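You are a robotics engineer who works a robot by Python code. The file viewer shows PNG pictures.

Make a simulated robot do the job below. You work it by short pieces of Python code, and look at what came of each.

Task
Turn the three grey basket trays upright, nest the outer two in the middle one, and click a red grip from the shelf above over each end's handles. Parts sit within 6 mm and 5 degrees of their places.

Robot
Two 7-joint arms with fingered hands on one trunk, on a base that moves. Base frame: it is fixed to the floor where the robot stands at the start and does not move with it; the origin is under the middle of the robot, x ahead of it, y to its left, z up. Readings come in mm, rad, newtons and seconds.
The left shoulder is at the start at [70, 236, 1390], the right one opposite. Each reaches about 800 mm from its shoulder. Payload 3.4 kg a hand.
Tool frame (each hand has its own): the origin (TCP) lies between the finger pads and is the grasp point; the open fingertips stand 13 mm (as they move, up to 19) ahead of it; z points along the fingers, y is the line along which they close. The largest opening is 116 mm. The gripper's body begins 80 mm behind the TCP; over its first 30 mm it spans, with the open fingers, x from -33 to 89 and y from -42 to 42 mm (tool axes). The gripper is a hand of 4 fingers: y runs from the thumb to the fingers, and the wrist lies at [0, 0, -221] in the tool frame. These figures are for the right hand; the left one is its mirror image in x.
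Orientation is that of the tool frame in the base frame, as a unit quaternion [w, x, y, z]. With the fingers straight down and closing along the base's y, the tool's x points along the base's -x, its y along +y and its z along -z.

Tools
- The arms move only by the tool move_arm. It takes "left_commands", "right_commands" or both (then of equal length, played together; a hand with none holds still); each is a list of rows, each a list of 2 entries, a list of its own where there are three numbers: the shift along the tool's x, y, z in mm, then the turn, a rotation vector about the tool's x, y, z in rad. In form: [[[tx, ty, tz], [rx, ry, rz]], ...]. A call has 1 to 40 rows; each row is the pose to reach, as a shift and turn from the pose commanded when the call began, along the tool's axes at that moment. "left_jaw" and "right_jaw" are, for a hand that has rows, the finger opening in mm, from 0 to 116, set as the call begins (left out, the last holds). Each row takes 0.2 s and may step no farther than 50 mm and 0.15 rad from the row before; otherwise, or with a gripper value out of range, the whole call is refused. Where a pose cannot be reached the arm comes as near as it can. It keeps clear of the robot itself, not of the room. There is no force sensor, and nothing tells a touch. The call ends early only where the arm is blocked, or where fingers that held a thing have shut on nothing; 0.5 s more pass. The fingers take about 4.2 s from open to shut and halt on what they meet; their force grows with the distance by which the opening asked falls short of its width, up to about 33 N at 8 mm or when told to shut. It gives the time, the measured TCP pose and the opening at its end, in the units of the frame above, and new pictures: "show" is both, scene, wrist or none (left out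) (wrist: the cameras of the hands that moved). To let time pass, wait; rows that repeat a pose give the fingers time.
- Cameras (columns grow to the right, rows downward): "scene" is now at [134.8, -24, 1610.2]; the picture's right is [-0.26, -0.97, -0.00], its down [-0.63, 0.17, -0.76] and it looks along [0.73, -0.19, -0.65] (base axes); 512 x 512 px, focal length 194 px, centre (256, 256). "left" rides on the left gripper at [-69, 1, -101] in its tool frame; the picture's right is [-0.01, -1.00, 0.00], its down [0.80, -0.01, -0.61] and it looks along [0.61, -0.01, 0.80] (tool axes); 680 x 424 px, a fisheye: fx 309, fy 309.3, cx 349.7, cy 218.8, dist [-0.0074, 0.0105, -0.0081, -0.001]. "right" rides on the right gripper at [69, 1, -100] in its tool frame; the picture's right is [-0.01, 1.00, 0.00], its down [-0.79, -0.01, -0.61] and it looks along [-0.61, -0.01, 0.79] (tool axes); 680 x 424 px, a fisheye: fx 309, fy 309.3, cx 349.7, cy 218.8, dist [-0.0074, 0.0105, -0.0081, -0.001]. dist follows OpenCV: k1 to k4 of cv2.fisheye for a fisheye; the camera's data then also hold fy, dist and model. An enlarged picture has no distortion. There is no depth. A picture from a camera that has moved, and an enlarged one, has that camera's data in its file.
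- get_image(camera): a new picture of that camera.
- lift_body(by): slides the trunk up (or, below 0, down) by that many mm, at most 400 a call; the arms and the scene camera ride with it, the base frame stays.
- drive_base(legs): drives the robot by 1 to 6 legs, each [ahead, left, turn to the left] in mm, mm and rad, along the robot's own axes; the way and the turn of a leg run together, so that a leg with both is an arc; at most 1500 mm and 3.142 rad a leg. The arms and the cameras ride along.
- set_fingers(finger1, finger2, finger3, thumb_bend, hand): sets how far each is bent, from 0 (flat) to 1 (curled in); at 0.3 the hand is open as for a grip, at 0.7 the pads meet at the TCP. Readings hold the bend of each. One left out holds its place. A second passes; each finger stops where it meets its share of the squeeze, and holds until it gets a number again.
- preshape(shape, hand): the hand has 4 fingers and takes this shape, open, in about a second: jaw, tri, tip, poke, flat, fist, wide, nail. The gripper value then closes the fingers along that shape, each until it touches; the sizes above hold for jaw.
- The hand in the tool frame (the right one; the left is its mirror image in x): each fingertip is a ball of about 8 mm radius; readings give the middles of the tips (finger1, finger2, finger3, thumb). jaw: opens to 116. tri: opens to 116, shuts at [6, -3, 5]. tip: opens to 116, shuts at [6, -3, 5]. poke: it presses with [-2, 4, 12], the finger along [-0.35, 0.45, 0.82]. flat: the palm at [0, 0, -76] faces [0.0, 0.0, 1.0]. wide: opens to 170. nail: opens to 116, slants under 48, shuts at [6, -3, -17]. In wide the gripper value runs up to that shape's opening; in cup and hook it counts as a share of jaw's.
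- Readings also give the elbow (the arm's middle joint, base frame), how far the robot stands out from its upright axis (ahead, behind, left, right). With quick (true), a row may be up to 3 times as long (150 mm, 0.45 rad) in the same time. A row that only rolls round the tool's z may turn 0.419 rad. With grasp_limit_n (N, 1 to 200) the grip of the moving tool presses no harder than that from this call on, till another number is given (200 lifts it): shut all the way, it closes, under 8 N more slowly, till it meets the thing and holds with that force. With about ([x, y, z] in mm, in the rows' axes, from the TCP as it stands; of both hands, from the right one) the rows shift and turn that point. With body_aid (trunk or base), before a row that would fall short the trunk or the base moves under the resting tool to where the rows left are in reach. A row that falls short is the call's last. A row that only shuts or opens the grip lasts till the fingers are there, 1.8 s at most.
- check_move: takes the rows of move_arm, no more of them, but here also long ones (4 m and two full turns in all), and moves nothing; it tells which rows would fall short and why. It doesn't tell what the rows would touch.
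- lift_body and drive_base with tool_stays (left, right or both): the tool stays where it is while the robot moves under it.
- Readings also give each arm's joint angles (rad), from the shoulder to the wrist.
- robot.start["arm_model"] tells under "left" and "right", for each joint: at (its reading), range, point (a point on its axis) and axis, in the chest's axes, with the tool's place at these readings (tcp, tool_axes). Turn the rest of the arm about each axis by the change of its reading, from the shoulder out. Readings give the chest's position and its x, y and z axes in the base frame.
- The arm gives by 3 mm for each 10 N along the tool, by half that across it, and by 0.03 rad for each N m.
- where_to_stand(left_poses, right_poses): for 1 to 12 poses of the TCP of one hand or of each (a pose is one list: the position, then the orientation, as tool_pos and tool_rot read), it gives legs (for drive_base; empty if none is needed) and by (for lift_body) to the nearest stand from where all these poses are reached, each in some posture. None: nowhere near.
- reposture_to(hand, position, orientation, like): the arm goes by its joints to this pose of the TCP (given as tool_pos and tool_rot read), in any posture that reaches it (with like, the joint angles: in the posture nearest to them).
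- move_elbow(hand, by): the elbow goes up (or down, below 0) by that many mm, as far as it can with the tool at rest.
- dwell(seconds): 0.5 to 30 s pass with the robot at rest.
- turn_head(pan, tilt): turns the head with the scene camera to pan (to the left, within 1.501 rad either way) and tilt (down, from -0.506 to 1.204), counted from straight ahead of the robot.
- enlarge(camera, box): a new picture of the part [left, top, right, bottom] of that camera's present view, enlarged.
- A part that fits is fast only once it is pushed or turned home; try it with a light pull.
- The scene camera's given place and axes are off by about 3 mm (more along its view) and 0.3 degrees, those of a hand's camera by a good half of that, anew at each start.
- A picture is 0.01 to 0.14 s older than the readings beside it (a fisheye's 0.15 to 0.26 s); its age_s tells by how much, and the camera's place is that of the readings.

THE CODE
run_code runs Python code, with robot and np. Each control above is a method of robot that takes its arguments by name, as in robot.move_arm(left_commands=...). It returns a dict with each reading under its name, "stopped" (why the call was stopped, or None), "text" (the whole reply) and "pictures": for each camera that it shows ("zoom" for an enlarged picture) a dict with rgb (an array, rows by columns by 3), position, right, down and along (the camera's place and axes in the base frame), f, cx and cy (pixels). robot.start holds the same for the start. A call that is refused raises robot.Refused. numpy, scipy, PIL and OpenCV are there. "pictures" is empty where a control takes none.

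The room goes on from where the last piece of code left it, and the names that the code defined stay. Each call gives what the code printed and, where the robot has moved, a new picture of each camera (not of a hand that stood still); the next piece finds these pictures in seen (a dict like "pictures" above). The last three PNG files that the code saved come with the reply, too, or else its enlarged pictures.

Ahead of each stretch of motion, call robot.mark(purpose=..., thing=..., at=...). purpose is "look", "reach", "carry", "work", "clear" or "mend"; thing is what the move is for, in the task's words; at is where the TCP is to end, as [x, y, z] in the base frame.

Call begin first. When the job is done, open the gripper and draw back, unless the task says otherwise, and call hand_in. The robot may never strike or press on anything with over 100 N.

Request:
begin()

```text
The code runs in /workdir/runs/start0.
time: 0.0
left_tool_pos: [348.2, -4.7, 1509.0]
left_tool_rot: [0.0, 0.0, 1.0, 0.001]
left_width: 115.9
left_shape: jaw
left_bend: [0.3, 0.3, 0.3, 0.3]
left_fingertips: [[-19.2, 66.3, 5.0], [19.0, 66.3, 5.2], [19.5, -66.0, 4.6], [-19.8, -66.0, 4.6]]
left_joint angles: [2.347, 0.159, -1.407, 1.262, -0.86, 2.009, -0.236]
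left_elbow: [263.6, 252.6, 1587.1]
right_tool_pos: [331.1, -450.9, 1536.7]
right_tool_rot: [0.0, 0.0, 1.0, 0.001]
right_width: 115.9
right_shape: jaw
right_bend: [0.3, 0.3, 0.3, 0.3]
right_fingertips: [[19.1, 65.9, 5.4], [-19.1, 66.1, 5.1], [-18.1, -65.1, 4.6], [19.2, -66.1, 4.5]]
right_joint angles: [0.145, 2.485, 0.103, 1.274, -0.705, 2.011, 1.459]
right_elbow: [66.5, -400.2, 1611.1]
trunk travel left (down, up): [-896.0, 44.0]
robot x, y, heading: [0.5, 2.1, -0.005]
stands out: [444.0, 263.0, 317.0, 526.0]
chest position: [2.1, -1.7, 1389.4]
chest axes: [[1.0, 0.0, -0.0019], [0.0, 1.0, 0.0014], [0.0019, -0.0014, 1.0]]
head pan, tilt: [-0.26, 0.707]
at 0 s; pictures: scene, right, left
```

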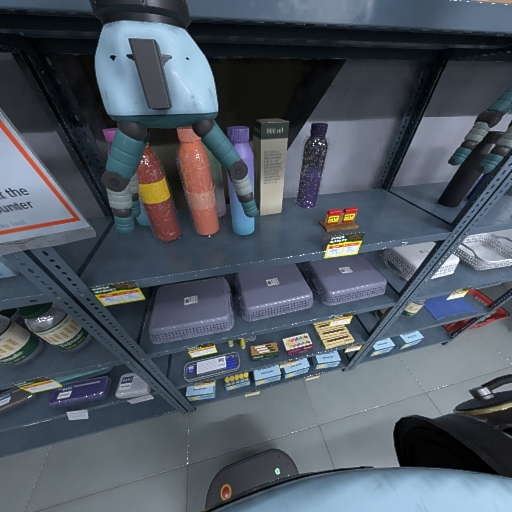

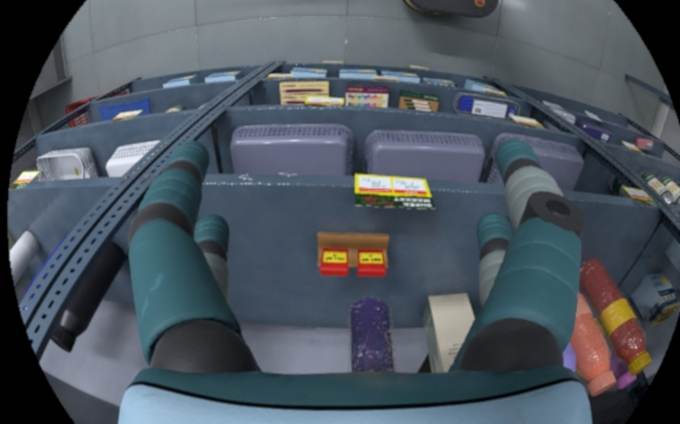

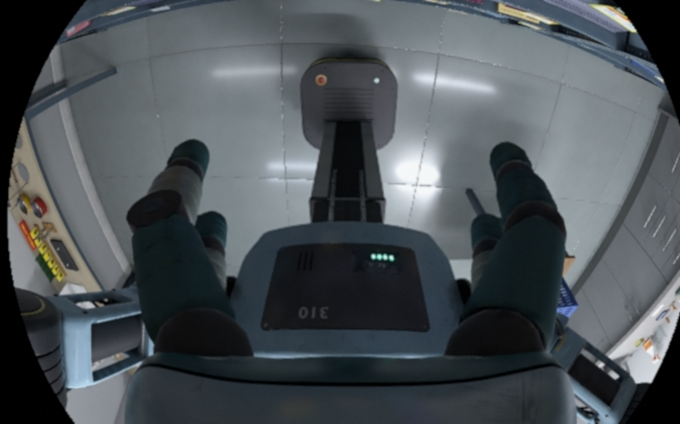

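```python
print(robot.start.keys())
for k,v in robot.start['pictures'].items():
    print(k,{a:b for a,b in v.items() if a!='rgb'})
print(robot.start['arm_model'])
r1=robot.enlarge(camera='scene',box=[135,230,265,360])
r2=robot.enlarge(camera='scene',box=[225,200,395,370])
r3=robot.enlarge(camera='scene',box=[305,185,385,265])
print(r1['text'])
print({a:b for a,b in r1['pictures']['zoom'].items() if a!='rgb'}, r1['pictures']['zoom']['rgb'].shape)
```

```text
dict_keys(['stopped', 'text', 'time', 'left_tool_pos', 'left_tool_rot', 'left_width', 'left_shape', 'left_bend', 'left_fingertips', 'left_joint angles', 'left_elbow', 'right_tool_pos', 'right_tool_rot', 'right_width', 'right_shape', 'right_bend', 'right_fingertips', 'right_joint angles', 'right_elbow', 'trunk travel left (down, up)', 'robot x, y, heading', 'stands out', 'chest position', 'chest axes', 'head pan, tilt', 'pictures', 'arm_model'])
scene {'position': array([ 134.8,  -24. , 1610.2]), 'right': array([-2.576e-01, -9.663e-01, -8.000e-04]), 'down': array([-0.6292,  0.1684, -0.7588]), 'along': array([ 0.7333, -0.1949, -0.6513]), 'f': 193.8, 'cx': 256.0, 'cy': 256.0, 'age_s': 0.031}
right {'position': array([ 262.5, -451.1, 1637.2]), 'right': array([0.0077, 1.    , 0.0011]), 'down': array([ 0.7954, -0.0068,  0.6062]), 'along': array([ 0.6061, -0.0038, -0.7954]), 'f': 309.0, 'cx': 349.7, 'cy': 218.8, 'fy': 309.3, 'dist': array([-0.0074,  0.0105, -0.0081, -0.001 ]), 'model': 'fisheye', 'age_s': 0.259}
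left {'position': array([ 417.9,   -5.1, 1608.7]), 'right': array([ 0.0088, -1.    , -0.0021]), 'down': array([-0.7953, -0.0082,  0.6061]), 'along': array([-0.6061, -0.0036, -0.7954]), 'f': 309.0, 'cx': 349.7, 'cy': 218.8, 'fy': 309.3, 'dist': array([-0.0074,  0.0105, -0.0081, -0.001 ]), 'model': 'fisheye', 'age_s': 0.207}
{'left': {'at': [2.34694, 0.15848, -1.40639, 1.2624, -0.86045, 2.00957, -0.23475], 'range': [[-1.15192, 2.96706], [-0.40143, 2.56563], [-2.56563, 2.56563], [0.03491, 2.51327], [-2.86234, 2.86234], [-2.00713, 2.00713], [-3.00197, 3.00197]], 'point': [[67.4, 171.1, 0.0], [67.4, 238.0, -0.1], [125.1, 251.0, 56.7], [259.7, 253.5, 195.9], [299.3, 180.9, 254.3], [342.6, -0.7, 342.4], [342.7, -0.8, 287.4]], 'axis': [[0.0, -1.0, 0.0014], [-0.7019, 0.001, 0.7123], [-0.7034, -0.1587, -0.6929], [0.7108, -0.1626, -0.6844], [-0.2097, 0.8797, -0.4268], [0.9725, 0.2327, 0.0019], [-0.0024, 0.0017, 1.0]], 'slides': [False, False, False, False, False, False, False], 'tcp': [343.1, -1.1, 121.0], 'tool_axes': [[-1.0, -0.0001, -0.0024], [-0.0001, 1.0, -0.0017], [0.0024, -0.0017, -1.0]]}, 'right': {'at': [0.14556, 2.48517, 0.10385, 1.27409, -0.70459, 2.01097, 1.45979], 'range': [[-1.15192, 2.96706], [-0.40143, 2.56563], [-2.56563, 2.56563], [0.03491, 2.51327], [-2.86234, 2.86234], [-2.00713, 2.00713], [-3.00197, 3.00197]], 'point': [[67.4, -167.3, 0.4], [67.4, -234.2, 0.5], [57.9, -284.2, 64.9], [63.5, -398.4, 221.1], [139.4, -425.5, 282.5], [324.7, -446.0, 371.0], [324.9, -446.1, 316.0]], 'axis': [[0.0, -1.0, 0.0014], [-0.9892, -0.0002, -0.1469], [-0.1163, -0.6091, 0.7845], [-0.1916, 0.7888, 0.5841], [0.8979, -0.0994, 0.4288], [0.1106, 0.9939, -0.0014], [0.0027, -0.0017, -1.0]], 'slides': [False, False, False, False, False, False, False], 'tcp': [325.3, -446.3, 149.5], 'tool_axes':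 [[-1.0, -0.0001, -0.0027], [-0.0001, 1.0, -0.0017], [0.0027, -0.0017, -1.0]]}}
3.94 times; it has an f, cx and cy of its own
{'position': array([ 134.8,  -24. , 1610.2]), 'right': array([-2.576e-01, -9.663e-01, -8.000e-04]), 'down': array([-0.6292,  0.1684, -0.7588]), 'along': array([ 0.7333, -0.1949, -0.6513]), 'f': 763.3, 'cx': 476.6, 'cy': 102.4, 'age_s': 0.031} (512, 512, 3)
at 0 s; pictures: 002_zoom.png, 003_zoom.png, 004_zoom.png
```

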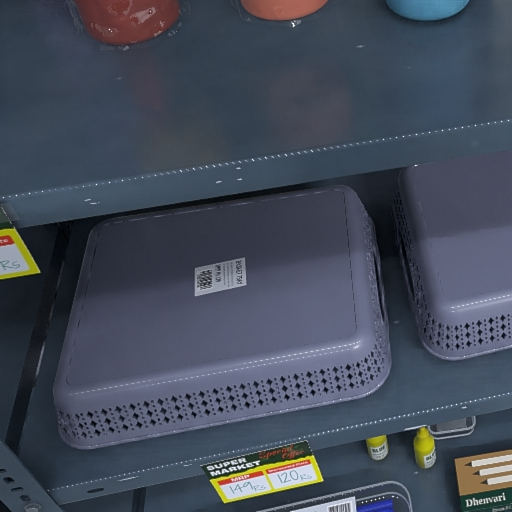

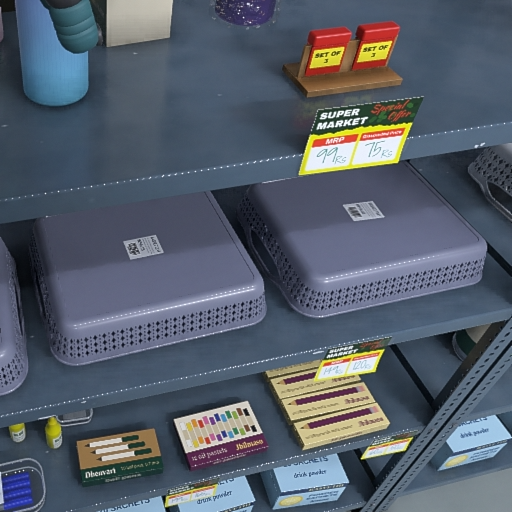

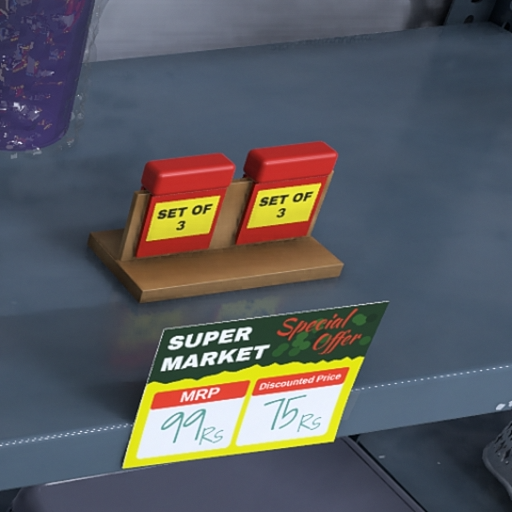

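```python
Z={}
def zoom(name,cam,box):
    r=robot.enlarge(camera=cam,box=box); Z[name]=r['pictures']['zoom']; 
    print(name,r['text'],Z[name]['rgb'].shape,{a:b for a,b in Z[name].items() if a!='rgb'})
    return Z[name]
Z['s1']=r1['pictures']['zoom'];Z['s2']=r2['pictures']['zoom'];Z['s3']=r3['pictures']['zoom']
zoom('r1','right',[300,210,410,290])
zoom('r2','right',[215,95,375,200])
zoom('r3','right',[350,95,600,220])
```

```text
r1 6.00 times; it has an f, cx and cy of its own (680, 680, 3) {'position': array([ 262.5, -451.1, 1637.2]), 'right': array([0.0077, 1.    , 0.0011]), 'down': array([ 0.7954, -0.0068,  0.6062]), 'along': array([ 0.6061, -0.0038, -0.7954]), 'f': 1853.8, 'cx': 306.3, 'cy': 146.5, 'age_s': 0.259}
r2 3.78 times; it has an f, cx and cy of its own (680, 680, 3) {'position': array([ 262.5, -451.1, 1637.2]), 'right': array([0.0077, 1.    , 0.0011]), 'down': array([ 0.7954, -0.0068,  0.6062]), 'along': array([ 0.6061, -0.0038, -0.7954]), 'f': 1167.2, 'cx': 578.7, 'cy': 641.5, 'age_s': 0.259}
r3 1.92 times; it has an f, cx and cy of its own (680, 680, 3) {'position': array([ 262.5, -451.1, 1637.2]), 'right': array([0.0077, 1.    , 0.0011]), 'down': array([ 0.7954, -0.0068,  0.6062]), 'along': array([ 0.6061, -0.0038, -0.7954]), 'f': 593.6, 'cx': -0.6, 'cy': 506.5, 'age_s': 0.259}
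at 0 s; pictures: 005_zoom.png, 006_zoom.png, 007_zoom.png
```

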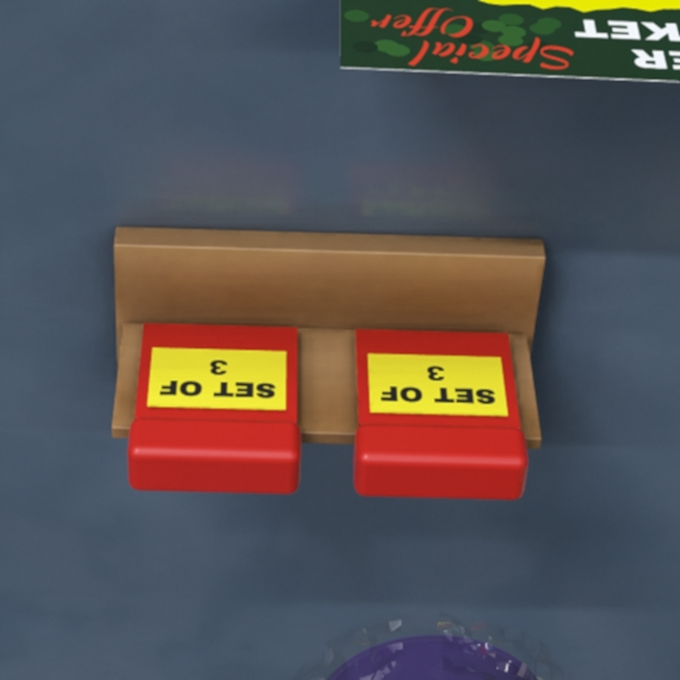

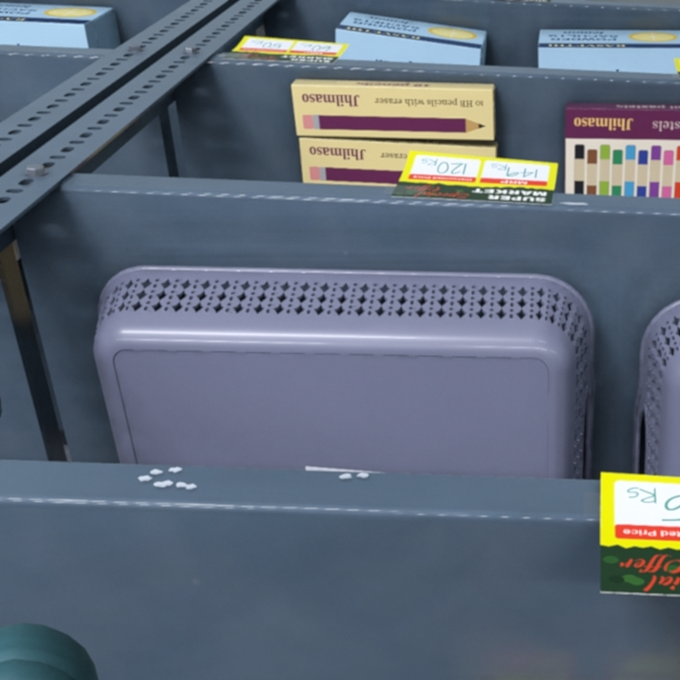

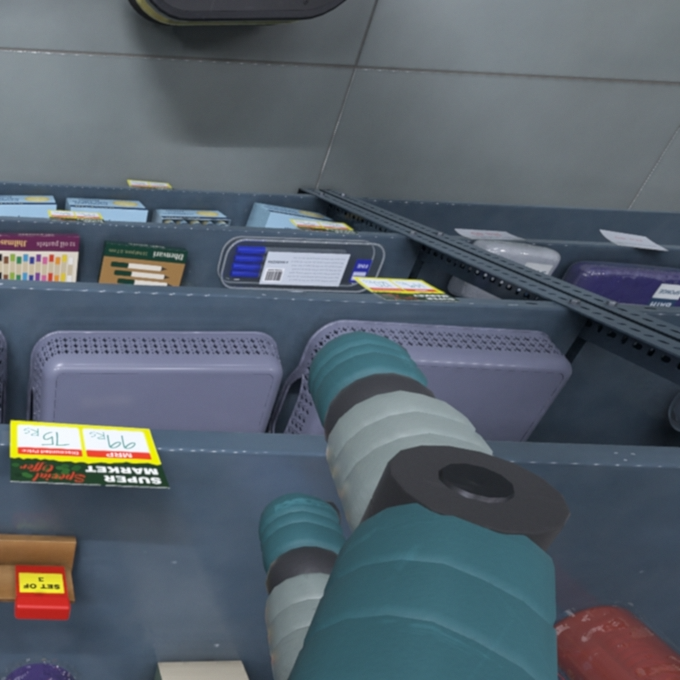

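```python
import cv2
from PIL import Image, ImageDraw
from scipy.spatial.transform import Rotation as Rot
np.set_printoptions(precision=3,suppress=True,linewidth=160)
def ray(p,u,v):
    if p.get('model')=='fisheye':
        K=np.array([[p['f'],0,p['cx']],[0,p['fy'],p['cy']],[0,0,1]])
        x,y=cv2.fisheye.undistortPoints(np.array([[[u,v]]],float),K,np.array(p['dist']))[0,0]
    else:
        x=(u-p['cx'])/p['f'];y=(v-p['cy'])/p['f']
    d=np.array(p['along'])+x*np.array(p['right'])+y*np.array(p['down'])
    return np.array(p['position'],float),d/np.linalg.norm(d)
def proj(p,X):
    X=np.atleast_2d(np.array(X,float))-p['position']
    c=np.stack([X@p['right'],X@p['down'],X@p['along']],1)
    if p.get('model')=='fisheye':
        r=np.hypot(c[:,0],c[:,1]);th=np.arctan2(r,c[:,2]);k=p['dist']
        td=th*(1+k[0]*th**2+k[1]*th**4+k[2]*th**6+k[3]*th**8)
        s=td/np.maximum(r,1e-9)
        return np.stack([p['cx']+p['f']*s*c[:,0],p['cy']+p['fy']*s*c[:,1]],1)
    return np.stack([p['cx']+p['f']*c[:,0]/c[:,2],p['cy']+p['f']*c[:,1]/c[:,2]],1)
def tri(*obs):
    A=np.zeros((3,3));b=np.zeros(3);rs=[]
    for p,u,v in obs:
        o,d=ray(p,u,v);M=np.eye(3)-np.outer(d,d);A+=M;b+=M@o;rs.append((o,M))
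    X=np.linalg.solve(A,b)
    return X,[round(float(np.linalg.norm(M@(X-o))),1) for o,M in rs]
def onz(p,u,v,z):
    o,d=ray(p,u,v);return o+d*(z-o[2])/d[2]
def onax(p,u,v,ax,val):
    o,d=ray(p,u,v);return o+d*(val-o[ax])/d[ax]
s1,s2,s3,R1,R2,R3=[Z[k] for k in ['s1','s2','s3','r1','r2','r3']]
print('stand FL top',tri((s3,141,291),(R1,545,256)))
print('stand FL bot',tri((s3,139,302),(R1,543,240)))
print('stand FR top',tri((s3,343,264),(R1,114,244)))
print('stand FR bot',tri((s3,339,276),(R1,116,227)))
print('tag TR',tri((s3,389,301),(R1,340,68)))
print('tag TL',tri((s3,163,329),(R3,170,488)))
print('tag BL',tri((s3,122,468),(R3,150,428)))
print('tag BR',tri((s3,333,441),(R3,11,421),(R2,601,472)))
print('lower tag BR',tri((s2,376,369),(R2,408,152)))
print('lower tag BL',tri((s2,315,382),(R2,558,163)))
print('lower tag TR',tri((s2,393,337),(R2,390,198)))
print('label R tray',tri((s2,385,217),(R2,305,467)))
```

```text
stand FL top (array([ 592.279, -387.994, 1257.755]), [2.3, 2.3])
stand FL bot (array([ 591.594, -387.999, 1251.638]), [2.2, 2.2])
stand FR top (array([ 586.94 , -504.156, 1258.198]), [2.6, 2.6])
stand FR bot (array([ 586.666, -504.217, 1251.118]), [2.4, 2.4])
tag TR (array([ 498.949, -444.444, 1301.995]), [2.3, 2.3])
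tag TL (array([ 503.688, -333.966, 1303.959]), [1.9, 1.9])
tag BL (array([ 500.672, -332.584, 1227.262]), [2.4, 2.4])
tag BR (array([ 493.698, -442.916, 1224.684]), [3.2, 1.3, 1.9])
lower tag BR (array([ 484.926, -569.088,  789.24 ]), [3.3, 3.3])
lower tag BL (array([ 491.169, -465.837,  790.22 ]), [1.6, 1.6])
lower tag TR (array([ 491.564, -573.016,  866.467]), [1.7, 1.7])
label R tray (array([ 639.504, -633.591,  953.769]), [2.5, 2.5])
at 0 s; pictures: none, as the robot has not moved
```

```python
zoom('s4','scene',[305,245,395,335])
zoom('r4','right',[270,95,380,185])
zoom('s5','scene',[230,250,320,340])
```

```text
s4 5.69 times; it has an f, cx and cy of its own (512, 512, 3) {'position': array([ 134.8,  -24. , 1610.2]), 'right': array([-0.258, -0.966, -0.001]), 'down': array([-0.629,  0.168, -0.759]), 'along': array([ 0.733, -0.195, -0.651]), 'f': 1102.6, 'cx': -278.8, 'cy': 62.6, 'age_s': 0.031}
r4 5.73 times; it has an f, cx and cy of its own (680, 680, 3) {'position': array([ 262.5, -451.1, 1637.2]), 'right': array([0.008, 1.   , 0.001]), 'down': array([ 0.795, -0.007,  0.606]), 'along': array([ 0.606, -0.004, -0.795]), 'f': 1771.9, 'cx': 495.4, 'cy': 821.9, 'age_s': 0.259}
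s5 5.69 times; it has an f, cx and cy of its own (512, 512, 3) {'position': array([ 134.8,  -24. , 1610.2]), 'right': array([-0.258, -0.966, -0.001]), 'down': array([-0.629,  0.168, -0.759]), 'along': array([ 0.733, -0.195, -0.651]), 'f': 1102.6, 'cx': 147.9, 'cy': 34.1, 'age_s': 0.031}
at 0 s; pictures: 008_zoom.png, 009_zoom.png, 010_zoom.png
```

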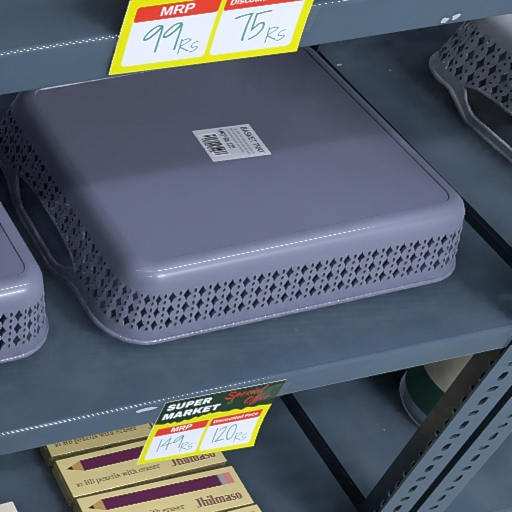

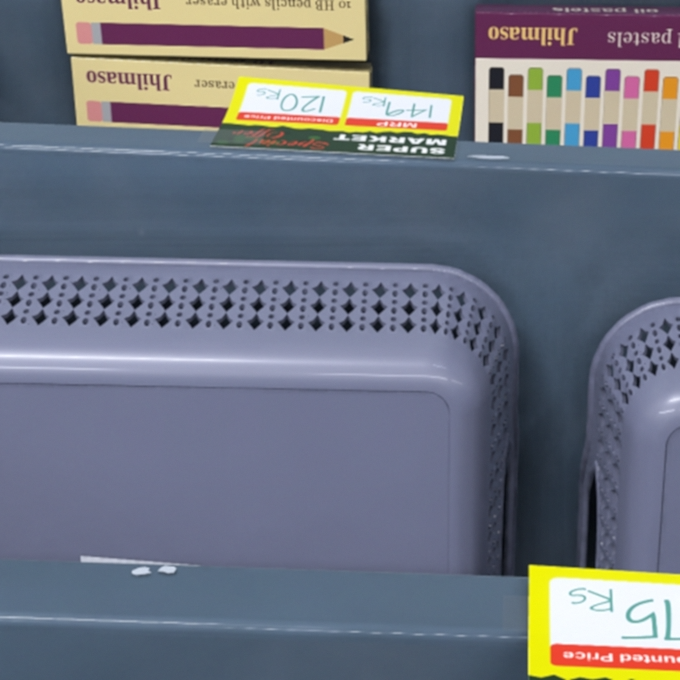

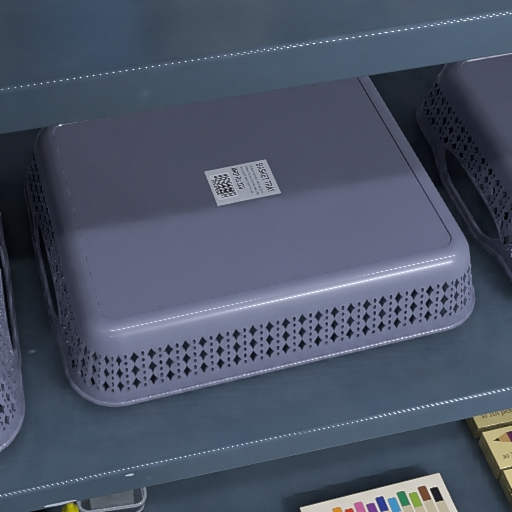

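```python
s4,s5,R4=Z['s4'],Z['s5'],Z['r4']
print('label FR',tri((s4,272,153),(R4,80,556)))
print('lower tag TR',tri((s4,287,380),(R4,210,145)))
print('lower tag TL',tri((s4,165,403),(R4,455,159)))
print('lower tag BL',tri((s4,138,467),(R4,464,95)))
print('lower tag BR',tri((s4,254,445),(R4,238,77)))
print('scratch',tri((s4,147,409),(R4,490,157)))
print('tray bottom FR line corner',tri((s4,449,200),(R2,116,353)))
for z in [840,850,860,870]:
    print(z,'shelf edge',onz(s4,0,431,z),onz(s4,440,340,z),onz(s5,0,496,z),onz(s1,55,489,z),onz(R4,0,148,z),onz(R4,680,173,z))
for z in [1251]:
    print(z,'shelf edge',onz(s1,0,196,z),onz(s5,0,93,z),onz(s5,512,13,z),onz(s3,512,368,z),onz(R4,0,616,z),onz(R4,520,636,z))
```

```text
label FR (array([ 638.891, -633.063,  954.942]), [3.0, 3.0])
lower tag TR (array([ 490.263, -571.89 ,  868.401]), [2.5, 2.5])
lower tag TL (array([ 496.049, -468.486,  870.356]), [2.2, 2.2])
lower tag BL (array([ 492.054, -465.875,  786.303]), [1.7, 1.7])
lower tag BR (array([ 484.711, -569.077,  784.5  ]), [2.6, 2.6])
scratch (array([ 495.92 , -453.652,  868.48 ]), [2.3, 2.3])
tray bottom FR line corner (array([ 559.23 , -739.1  ,  952.707]), [2.5, 2.5])
840 shelf edge [ 524.513 -349.915  840.   ] [ 506.836 -739.136  840.   ] [535.586 -19.817 840.   ] [549.15  291.554 840.   ] [ 496.655 -669.226  840.   ] [ 509.831 -370.484  840.   ]
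850 shelf edge [ 519.453 -345.683  850.   ] [ 502.005 -729.851  850.   ] [530.382 -19.871 850.   ] [543.77  287.457 850.   ] [ 493.718 -666.49   850.   ] [ 506.729 -371.495  850.   ]
860 shelf edge [ 514.393 -341.452  860.   ] [ 497.175 -720.566  860.   ] [525.178 -19.926 860.   ] [538.39 283.36 860.  ] [ 490.781 -663.754  860.   ] [ 503.626 -372.506  860.   ]
870 shelf edge [ 509.333 -337.22   870.   ] [ 492.345 -711.281  870.   ] [519.975 -19.98  870.   ] [533.01  279.263 870.   ] [ 487.844 -661.018  870.   ] [ 500.524 -373.518  870.   ]
1251 shelf edge [ 529.319  183.211 1251.   ] [ 516.077  -53.229 1251.   ] [ 507.1   -315.633 1251.   ] [ 498.013 -533.609 1251.   ] [ 490.577 -577.105 1251.   ] [ 497.532 -446.246 1251.   ]
at 0 s; pictures: none, as the robot has not moved
```

```python
def rectify(pics,z,xr,yr,s=1.5,grid=50,name='rect.png'):
    xs=np.arange(xr[1],xr[0],-1/s);ys=np.arange(yr[1],yr[0],-1/s)
    Y,X=np.meshgrid(ys,xs);P=np.stack([X.ravel(),Y.ravel(),np.full(X.size,z)],1)
    out=np.zeros(X.shape+(3,),np.uint8)
    for p in pics:
        uv=proj(p,P).reshape(X.shape+(2,)).astype(np.float32)-0.5
        im=cv2.remap(np.array(p['rgb']),uv[...,0],uv[...,1],cv2.INTER_CUBIC)
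        h,w=p['rgb'].shape[:2]
        m=(uv[...,0]>=0)&(uv[...,0]<w-1)&(uv[...,1]>=0)&(uv[...,1]<h-1)
        out[m]=im[m]
    I=Image.fromarray(out);d=ImageDraw.Draw(I,'RGBA')
    for x in range(int(np.ceil(xr[0]/grid))*grid,xr[1],grid):
        v=(xr[1]-x)*s;d.line([(0,v),(I.width,v)],fill=(255,255,0,70));d.text((0,v),str(x),fill=(255,255,0))
    for y in range(int(np.ceil(yr[0]/grid))*grid,yr[1],grid):
        u=(yr[1]-y)*s;d.line([(u,0),(u,I.height)],fill=(255,255,0,70));d.text((u+2,0),str(y),fill=(255,255,0))
    I.save(name)
rectify([s2,s1,s4,s5],953,(480,900),(-800,300),1.4,name='a.png')
rectify([s2,s1,s4,s5],882,(480,900),(-800,300),1.4,name='b.png')
```

```text
at 0 s; pictures: a.png, b.png
```

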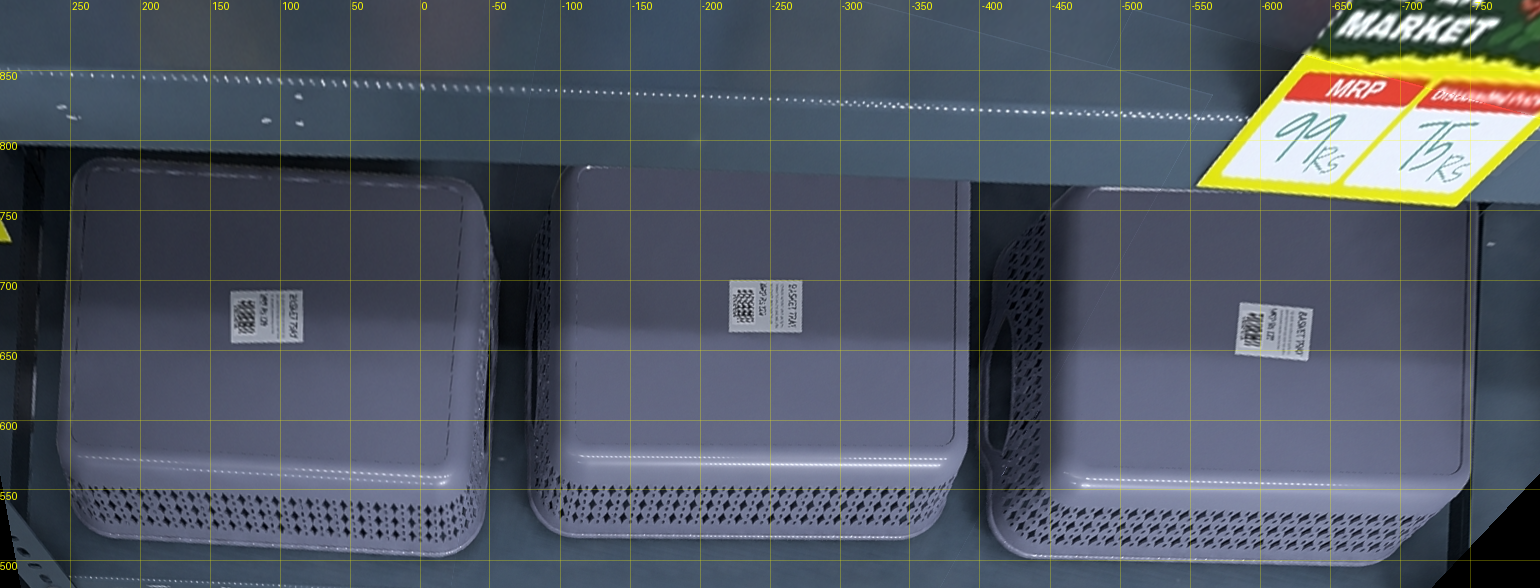

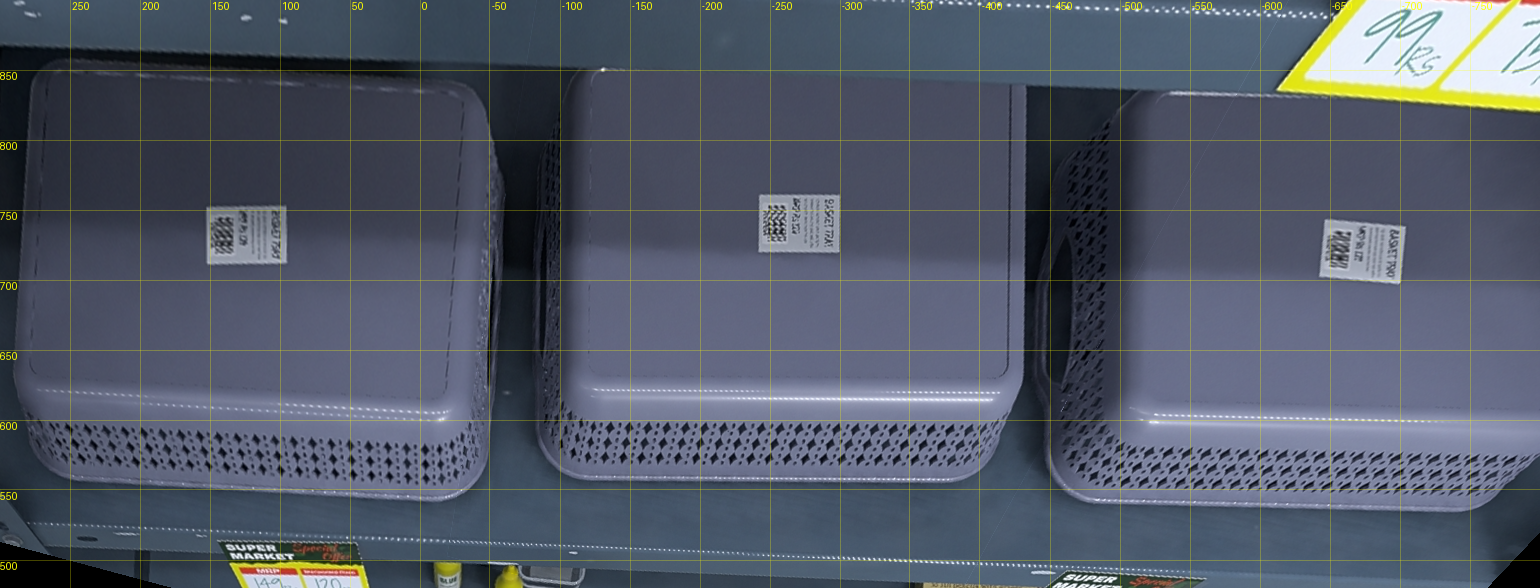

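```python
L0=robot.start['pictures']['left'];R0=robot.start['pictures']['right'];S0=robot.start['pictures']['scene']
rectify([L0],0,(-1500,800),(-1500,1200),0.35,grid=250,name='a.png')
zoom('h1','scene',[60,0,300,240])
Image.fromarray(Z['h1']['rgb']).resize((900,900),Image.LANCZOS).save('b.png')
zoom('h2','scene',[330,330,512,512])
Image.fromarray(Z['h2']['rgb']).save('c.png')
```

```text
h1 2.13 times; it has an f, cx and cy of its own (512, 512, 3) {'position': array([ 134.8,  -24. , 1610.2]), 'right': array([-0.258, -0.966, -0.001]), 'down': array([-0.629,  0.168, -0.759]), 'along': array([ 0.733, -0.195, -0.651]), 'f': 413.5, 'cx': 418.1, 'cy': 546.1, 'age_s': 0.031}
h2 2.81 times; it has an f, cx and cy of its own (512, 512, 3) {'position': array([ 134.8,  -24. , 1610.2]), 'right': array([-0.258, -0.966, -0.001]), 'down': array([-0.629,  0.168, -0.759]), 'along': array([ 0.733, -0.195, -0.651]), 'f': 545.2, 'cx': -208.2, 'cy': -208.2, 'age_s': 0.031}
at 0 s; pictures: a.png, b.png, c.png
```

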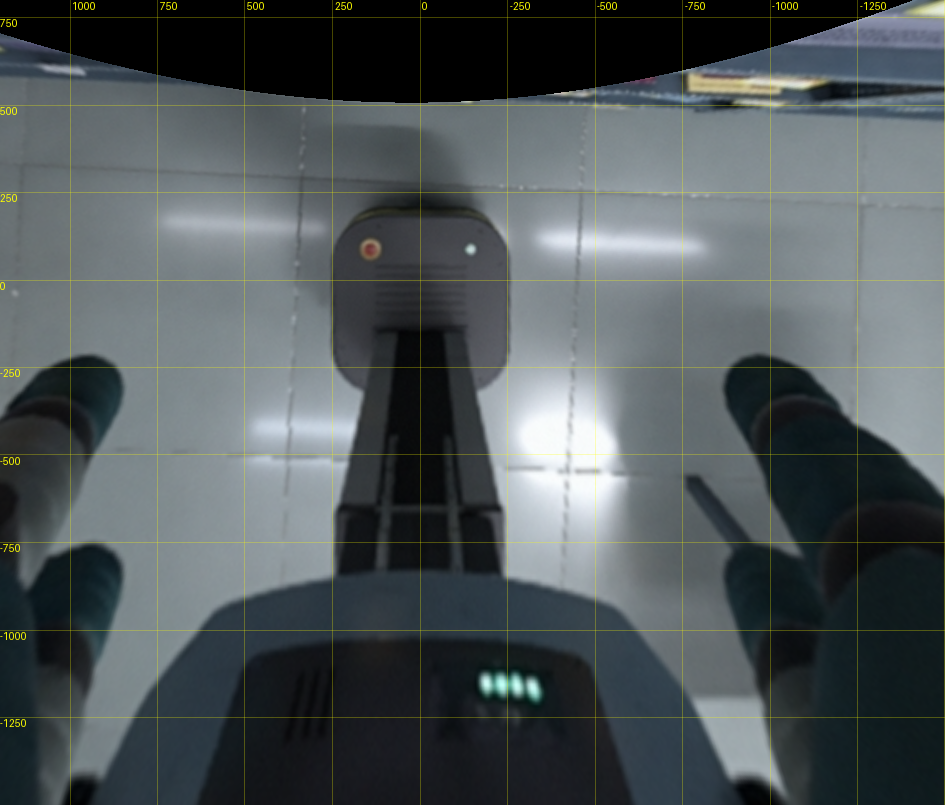

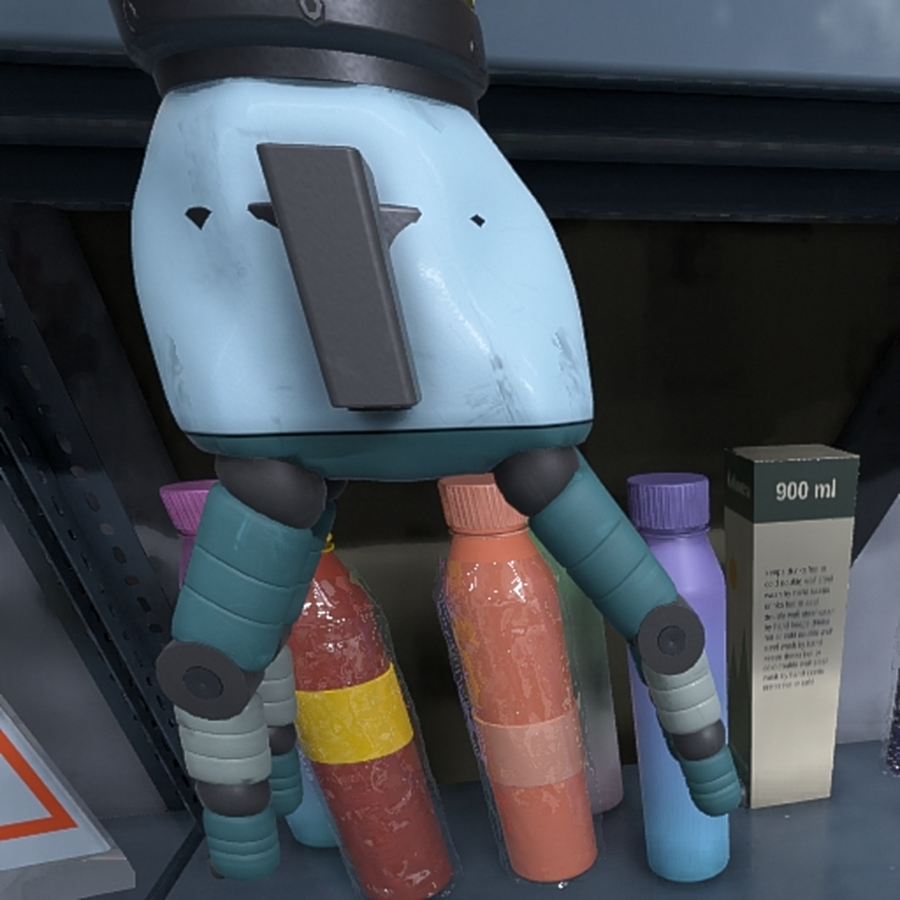

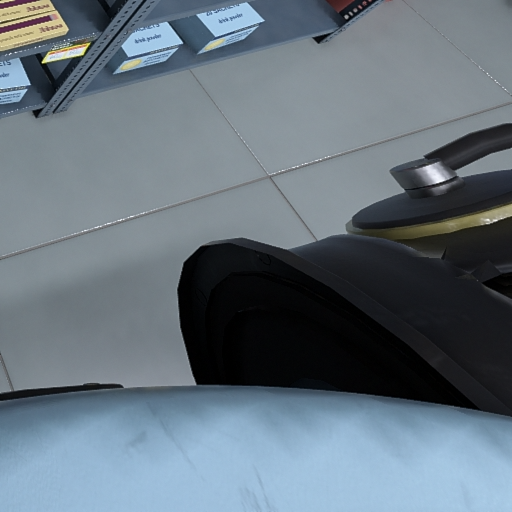

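```python
from scipy.optimize import least_squares
AM=robot.start['arm_model']
def rodr(a,t):
    a=np.array(a,float);a/=np.linalg.norm(a);K=np.array([[0,-a[2],a[1]],[a[2],0,-a[0]],[-a[1],a[0],0]])
    return np.eye(3)+np.sin(t)*K+(1-np.cos(t))*K@K
def fk(h,q):
    m=AM[h];R=np.eye(3);t=np.zeros(3);pts=[];axs=[]
    for i in range(7):
        p=np.array(m['point'][i]);pts.append(R@p+t);axs.append(R@np.array(m['axis'][i]))
        Ri=rodr(m['axis'][i],q[i]-m['at'][i]);t=t+R@(p-Ri@p);R=R@Ri
    return R@np.array(m['tcp'])+t,R@np.array(m['tool_axes']).T,np.array(pts),np.array(axs)
def ik(h,p,R,q0,qref=None,it=60,wn=0.02):
    q=np.array(q0,float);rg=np.array(AM[h]['range']);mid=rg.mean(1);half=(rg[:,1]-rg[:,0])/2
    for k in range(it):
        P,Q,pts,axs=fk(h,q)
        e=np.r_[(p-P)/300,Rot.from_matrix(R@Q.T).as_rotvec()]
        J=np.vstack([np.cross(axs,P-pts).T/300,axs.T])
        Ji=J.T@np.linalg.inv(J@J.T+1e-4*np.eye(6))
        g=-((q-mid)/half)**7*wn*3 if qref is None else (np.array(qref)-q)*0.2
        dq=Ji@e+(np.eye(7)-Ji@J)@g*(k<it-8)
        n=np.abs(dq).max()
        if n>0.3:dq*=0.3/n
        q=np.clip(q+dq,rg[:,0],rg[:,1])
    P,Q,pts,axs=fk(h,q)
    return q,np.linalg.norm(p-P),np.linalg.norm(Rot.from_matrix(R@Q.T).as_rotvec()),pts
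for h in ['left','right']:
    for q in ([0]*7,[0,0,0,1.57,0,0,0],[0,0,0,1.57,0,1,0]):
        P,Q,pts,axs=fk(h,q);print(h,q,P,'\n',Q.T.round(2).tolist(),pts[3],pts[5])
print(onz(S0,385,187,1251),onz(S0,108,217,1251))
print('uprights',onz(s1,28,470,878),onz(R2,62,182,878),onz(s2,492,303,878))
```

```text
left [0, 0, 0, 0, 0, 0, 0] [  68.789  236.801 -798.538] 
 [[-0.0, 1.0, -0.0], [1.0, 0.0, 0.0], [0.0, -0.0, -1.0]] [  96.527  237.57  -273.557] [  68.412  237.109 -577.137]
left [0, 0, 0, 1.57, 0, 0, 0] [ 621.486  237.572 -301.713] 
 [[-0.0, 1.0, -0.0], [-0.0, 0.0, 1.0], [1.0, 0.0, 0.0]] [  96.527  237.57  -273.557] [ 400.085  237.537 -301.914]
left [0, 0, 0, 1.57, 0, 1, 0] [ 519.54   237.86  -115.503] 
 [[-0.0, 1.0, -0.0], [-0.84, 0.0, 0.54], [0.54, 0.0, 0.84]] [  96.527  237.57  -273.557] [ 400.085  237.537 -301.914]
right [0, 0, 0, 0, 0, 0, 0] [  68.899 -235.377 -798.071] 
 [[0.0, 1.0, -0.0], [1.0, -0.0, 0.0], [0.0, -0.0, -1.0]] [  96.587 -234.677 -272.976] [  68.444 -235.081 -576.571]
right [0, 0, 0, 1.57, 0, 0, 0] [ 621.66  -234.602 -301.082] 
 [[0.0, 1.0, -0.0], [-0.0, 0.0, 1.0], [1.0, -0.0, 0.0]] [  96.587 -234.677 -272.976] [ 400.159 -234.65  -301.361]
right [0, 0, 0, 1.57, 0, 1, 0] [ 519.602 -234.343 -114.824] 
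 [[-0.0, 1.0, -0.0], [-0.84, 0.0, 0.54], [0.54, 0.0, 0.84]] [  96.587 -234.677 -272.976] [ 400.159 -234.65  -301.361]
[ 874.383 -869.185 1251.   ] [ 896.956  343.25  1251.   ]
uprights [553.888 303.175 878.   ] [ 474.996 -776.79   878.   ] [ 500.371 -746.978  878.   ]
at 0 s; pictures: none, as the robot has not moved
```

```python
robot.mark(purpose='reach',thing='middle grey basket tray',at=[670,-246,1000])
r=robot.drive_base(legs=[[-80,-235,-0.04]])
print(r['text'])
zoom('t1','scene',[215,170,300,255])
zoom('t2','scene',[140,220,300,380])
```

```text
time: 2.8
left_tool_pos: [265.4, -244.9, 1509.4]
left_tool_rot: [-0.001, 0.017, 1.0, 0.0]
left_width: 115.9
left_shape: jaw
left_bend: [0.3, 0.3, 0.3, 0.3]
left_fingertips: [[-19.2, 66.3, 5.0], [19.0, 66.3, 5.2], [19.5, -66.0, 4.6], [-19.8, -66.0, 4.6]]
left_joint angles: [2.346, 0.159, -1.407, 1.262, -0.86, 2.011, -0.236]
left_elbow: [189.5, 14.0, 1584.9]
right_tool_pos: [233.4, -691.2, 1536.9]
right_tool_rot: [-0.001, 0.018, 1.0, 0.0]
right_width: 115.9
right_shape: jaw
right_bend: [0.3, 0.3, 0.3, 0.3]
right_fingertips: [[19.1, 65.9, 5.4], [-19.1, 66.1, 5.1], [-18.1, -65.1, 4.6], [19.2, -66.1, 4.5]]
right_joint angles: [0.143, 2.487, 0.105, 1.272, -0.703, 2.012, 1.459]
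right_elbow: [-31.8, -634.5, 1610.1]
trunk travel left (down, up): [-896.0, 44.0]
robot x, y, heading: [-86.0, -229.8, -0.032]
stands out: [445.0, 263.0, 319.0, 524.0]
chest position: [-80.8, -230.6, 1389.8]
chest axes: [[0.9994, -0.0351, -0.0023], [0.0351, 0.9994, 0.0002], [0.0022, -0.0003, 1.0]]
head pan, tilt: [-0.26, 0.707]
t1 6.02 times; it has an f, cx and cy of its own (512, 512, 3) {'position': array([  51.3, -257.2, 1610.2]), 'right': array([-0.291, -0.957,  0.   ]), 'down': array([-0.623,  0.19 , -0.759]), 'along': array([ 0.726, -0.221, -0.651]), 'f': 1167.4, 'cx': 247.0, 'cy': 518.0, 'age_s': 0.048}
t2 3.20 times; it has an f, cx and cy of its own (512, 512, 3) {'position': array([  51.3, -257.2, 1610.2]), 'right': array([-0.291, -0.957,  0.   ]), 'down': array([-0.623,  0.19 , -0.759]), 'along': array([ 0.726, -0.221, -0.651]), 'f': 620.2, 'cx': 371.2, 'cy': 115.2, 'age_s': 0.048}
at 3 s; pictures: scene, right, left, 014_zoom.png, 015_zoom.png
```

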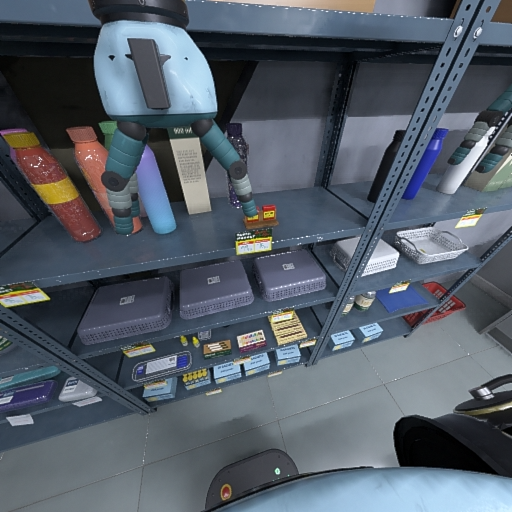

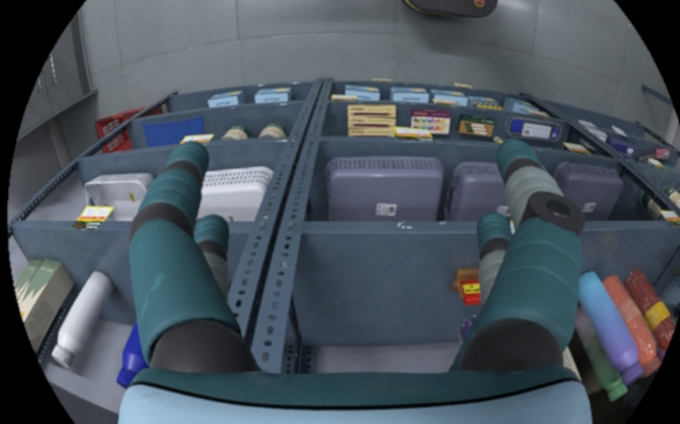

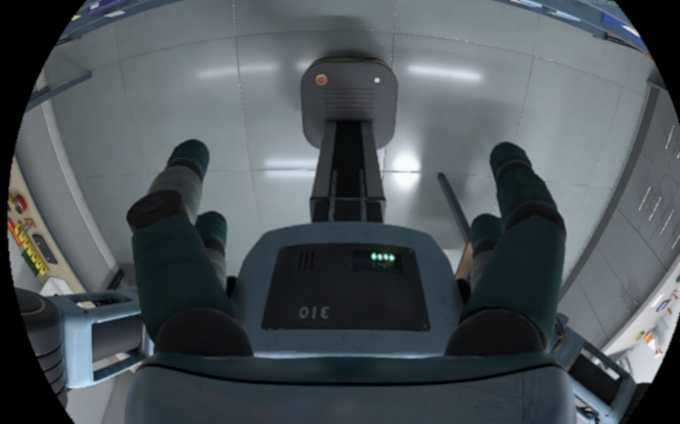

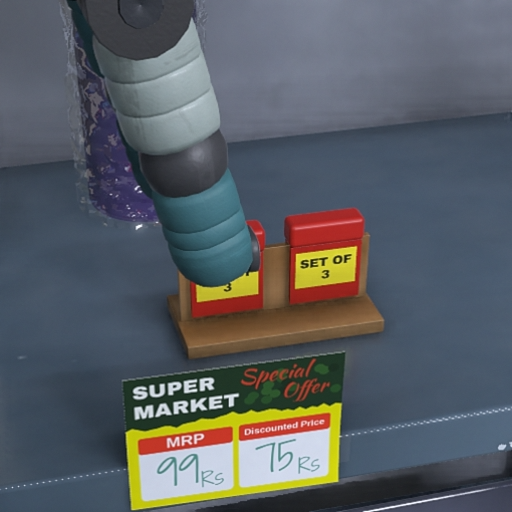

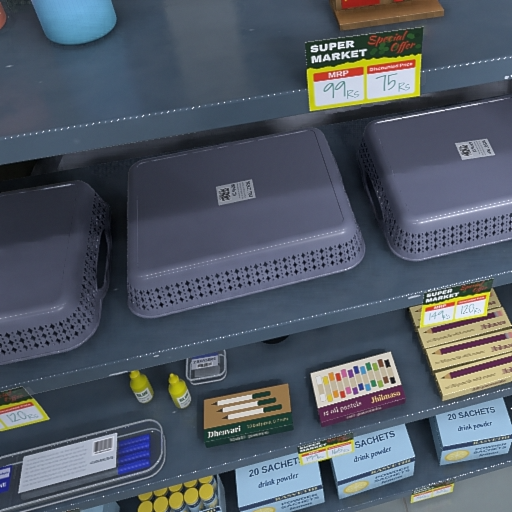

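```python
def mosaic(box,cam='scene',T=85,k=6):
    base=robot.get_image(camera=cam)['pictures'][cam]
    l,t,rr,b=box;W=(rr-l)*k;H=(b-t)*k
    out=np.zeros((H,W,3),np.uint8)
    M={a:base[a] for a in ['position','right','down','along']};M['f']=base['f']*k;M['cx']=(base['cx']-l)*k;M['cy']=(base['cy']-t)*k
    U,V=np.meshgrid(np.arange(W)+.5,np.arange(H)+.5)
    for y in range(t,b,T-3):
        for x in range(l,rr,T-3):
            x0=min(x,512-T);y0=min(y,512-T)
            z=robot.enlarge(camera=cam,box=[x0,y0,x0+T,y0+T])['pictures']['zoom']
            u=((U-M['cx'])/M['f']*z['f']+z['cx']-.5).astype(np.float32);v=((V-M['cy'])/M['f']*z['f']+z['cy']-.5).astype(np.float32)
            m=(u>=-.6)&(u<=511.5)&(v>=-.6)&(v<=511.5)
            out[m]=cv2.remap(np.array(z['rgb']),u,v,cv2.INTER_LINEAR,borderMode=cv2.BORDER_REPLICATE)[m]
    M['rgb']=out;return M
def crop(p,box,k=1):
    l,t,rr,b=[int(round(a)) for a in box];q=dict(p)
    I=Image.fromarray(np.array(p['rgb'])).crop((l,t,rr,b)).resize((int((rr-l)*k),int((b-t)*k)),Image.BICUBIC)
    q['rgb']=np.array(I);q['f']=p['f']*k;q['cx']=(p['cx']-l)*k;q['cy']=(p['cy']-t)*k
    if 'fy' in p:q['fy']=p['fy']*k
    return q
def save(p,n,g=1.0):
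    Image.fromarray((255*(np.array(p['rgb'])/255.)**g).astype(np.uint8)).save(n)
M1=mosaic([60,185,388,350])
zoom('r5','right',[300,130,460,250])
robot.mark(purpose='reach',thing='middle grey basket tray',at=[670,-246,1000])
r=robot.lift_body(by=-400);print(r['text'])
save(M1,'a.png')
```

```text
r5 3.99 times; it has an f, cx and cy of its own (680, 680, 3) {'position': array([ 164.4, -687.9, 1638.2]), 'right': array([0.044, 0.999, 0.   ]), 'down': array([ 0.795, -0.035,  0.606]), 'along': array([ 0.605, -0.027, -0.796]), 'f': 1232.4, 'cx': 205.8, 'cy': 465.4, 'age_s': 0.242}
time: 8.2
left_tool_pos: [264.6, -246.2, 1110.4]
left_tool_rot: [0.0, 0.017, 1.0, 0.001]
left_width: 115.9
left_shape: jaw
left_bend: [0.3, 0.3, 0.3, 0.3]
left_fingertips: [[-19.2, 66.3, 5.0], [19.0, 66.3, 5.2], [19.5, -66.0, 4.6], [-19.8, -66.0, 4.6]]
left_joint angles: [2.349, 0.157, -1.408, 1.257, -0.86, 2.012, -0.239]
left_elbow: [188.5, 10.3, 1183.7]
right_tool_pos: [230.8, -691.6, 1137.3]
right_tool_rot: [-0.001, 0.018, 1.0, 0.001]
right_width: 115.9
right_shape: jaw
right_bend: [0.3, 0.3, 0.3, 0.3]
right_fingertips: [[19.1, 65.9, 5.4], [-19.1, 66.1, 5.1], [-18.1, -65.1, 4.6], [19.2, -66.1, 4.5]]
right_joint angles: [0.141, 2.489, 0.103, 1.269, -0.7, 2.012, 1.457]
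right_elbow: [-30.0, -630.7, 1211.4]
trunk travel left (down, up): [-496.0, 444.0]
robot x, y, heading: [-86.0, -229.8, -0.032]
stands out: [444.0, 263.0, 317.0, 526.0]
chest position: [-80.3, -231.6, 990.1]
chest axes: [[0.9994, -0.0351, -0.0018], [0.0351, 0.9994, 0.0013], [0.0017, -0.0014, 1.0]]
head pan, tilt: [-0.26, 0.707]
at 8 s; pictures: scene, right, left, a.png
```

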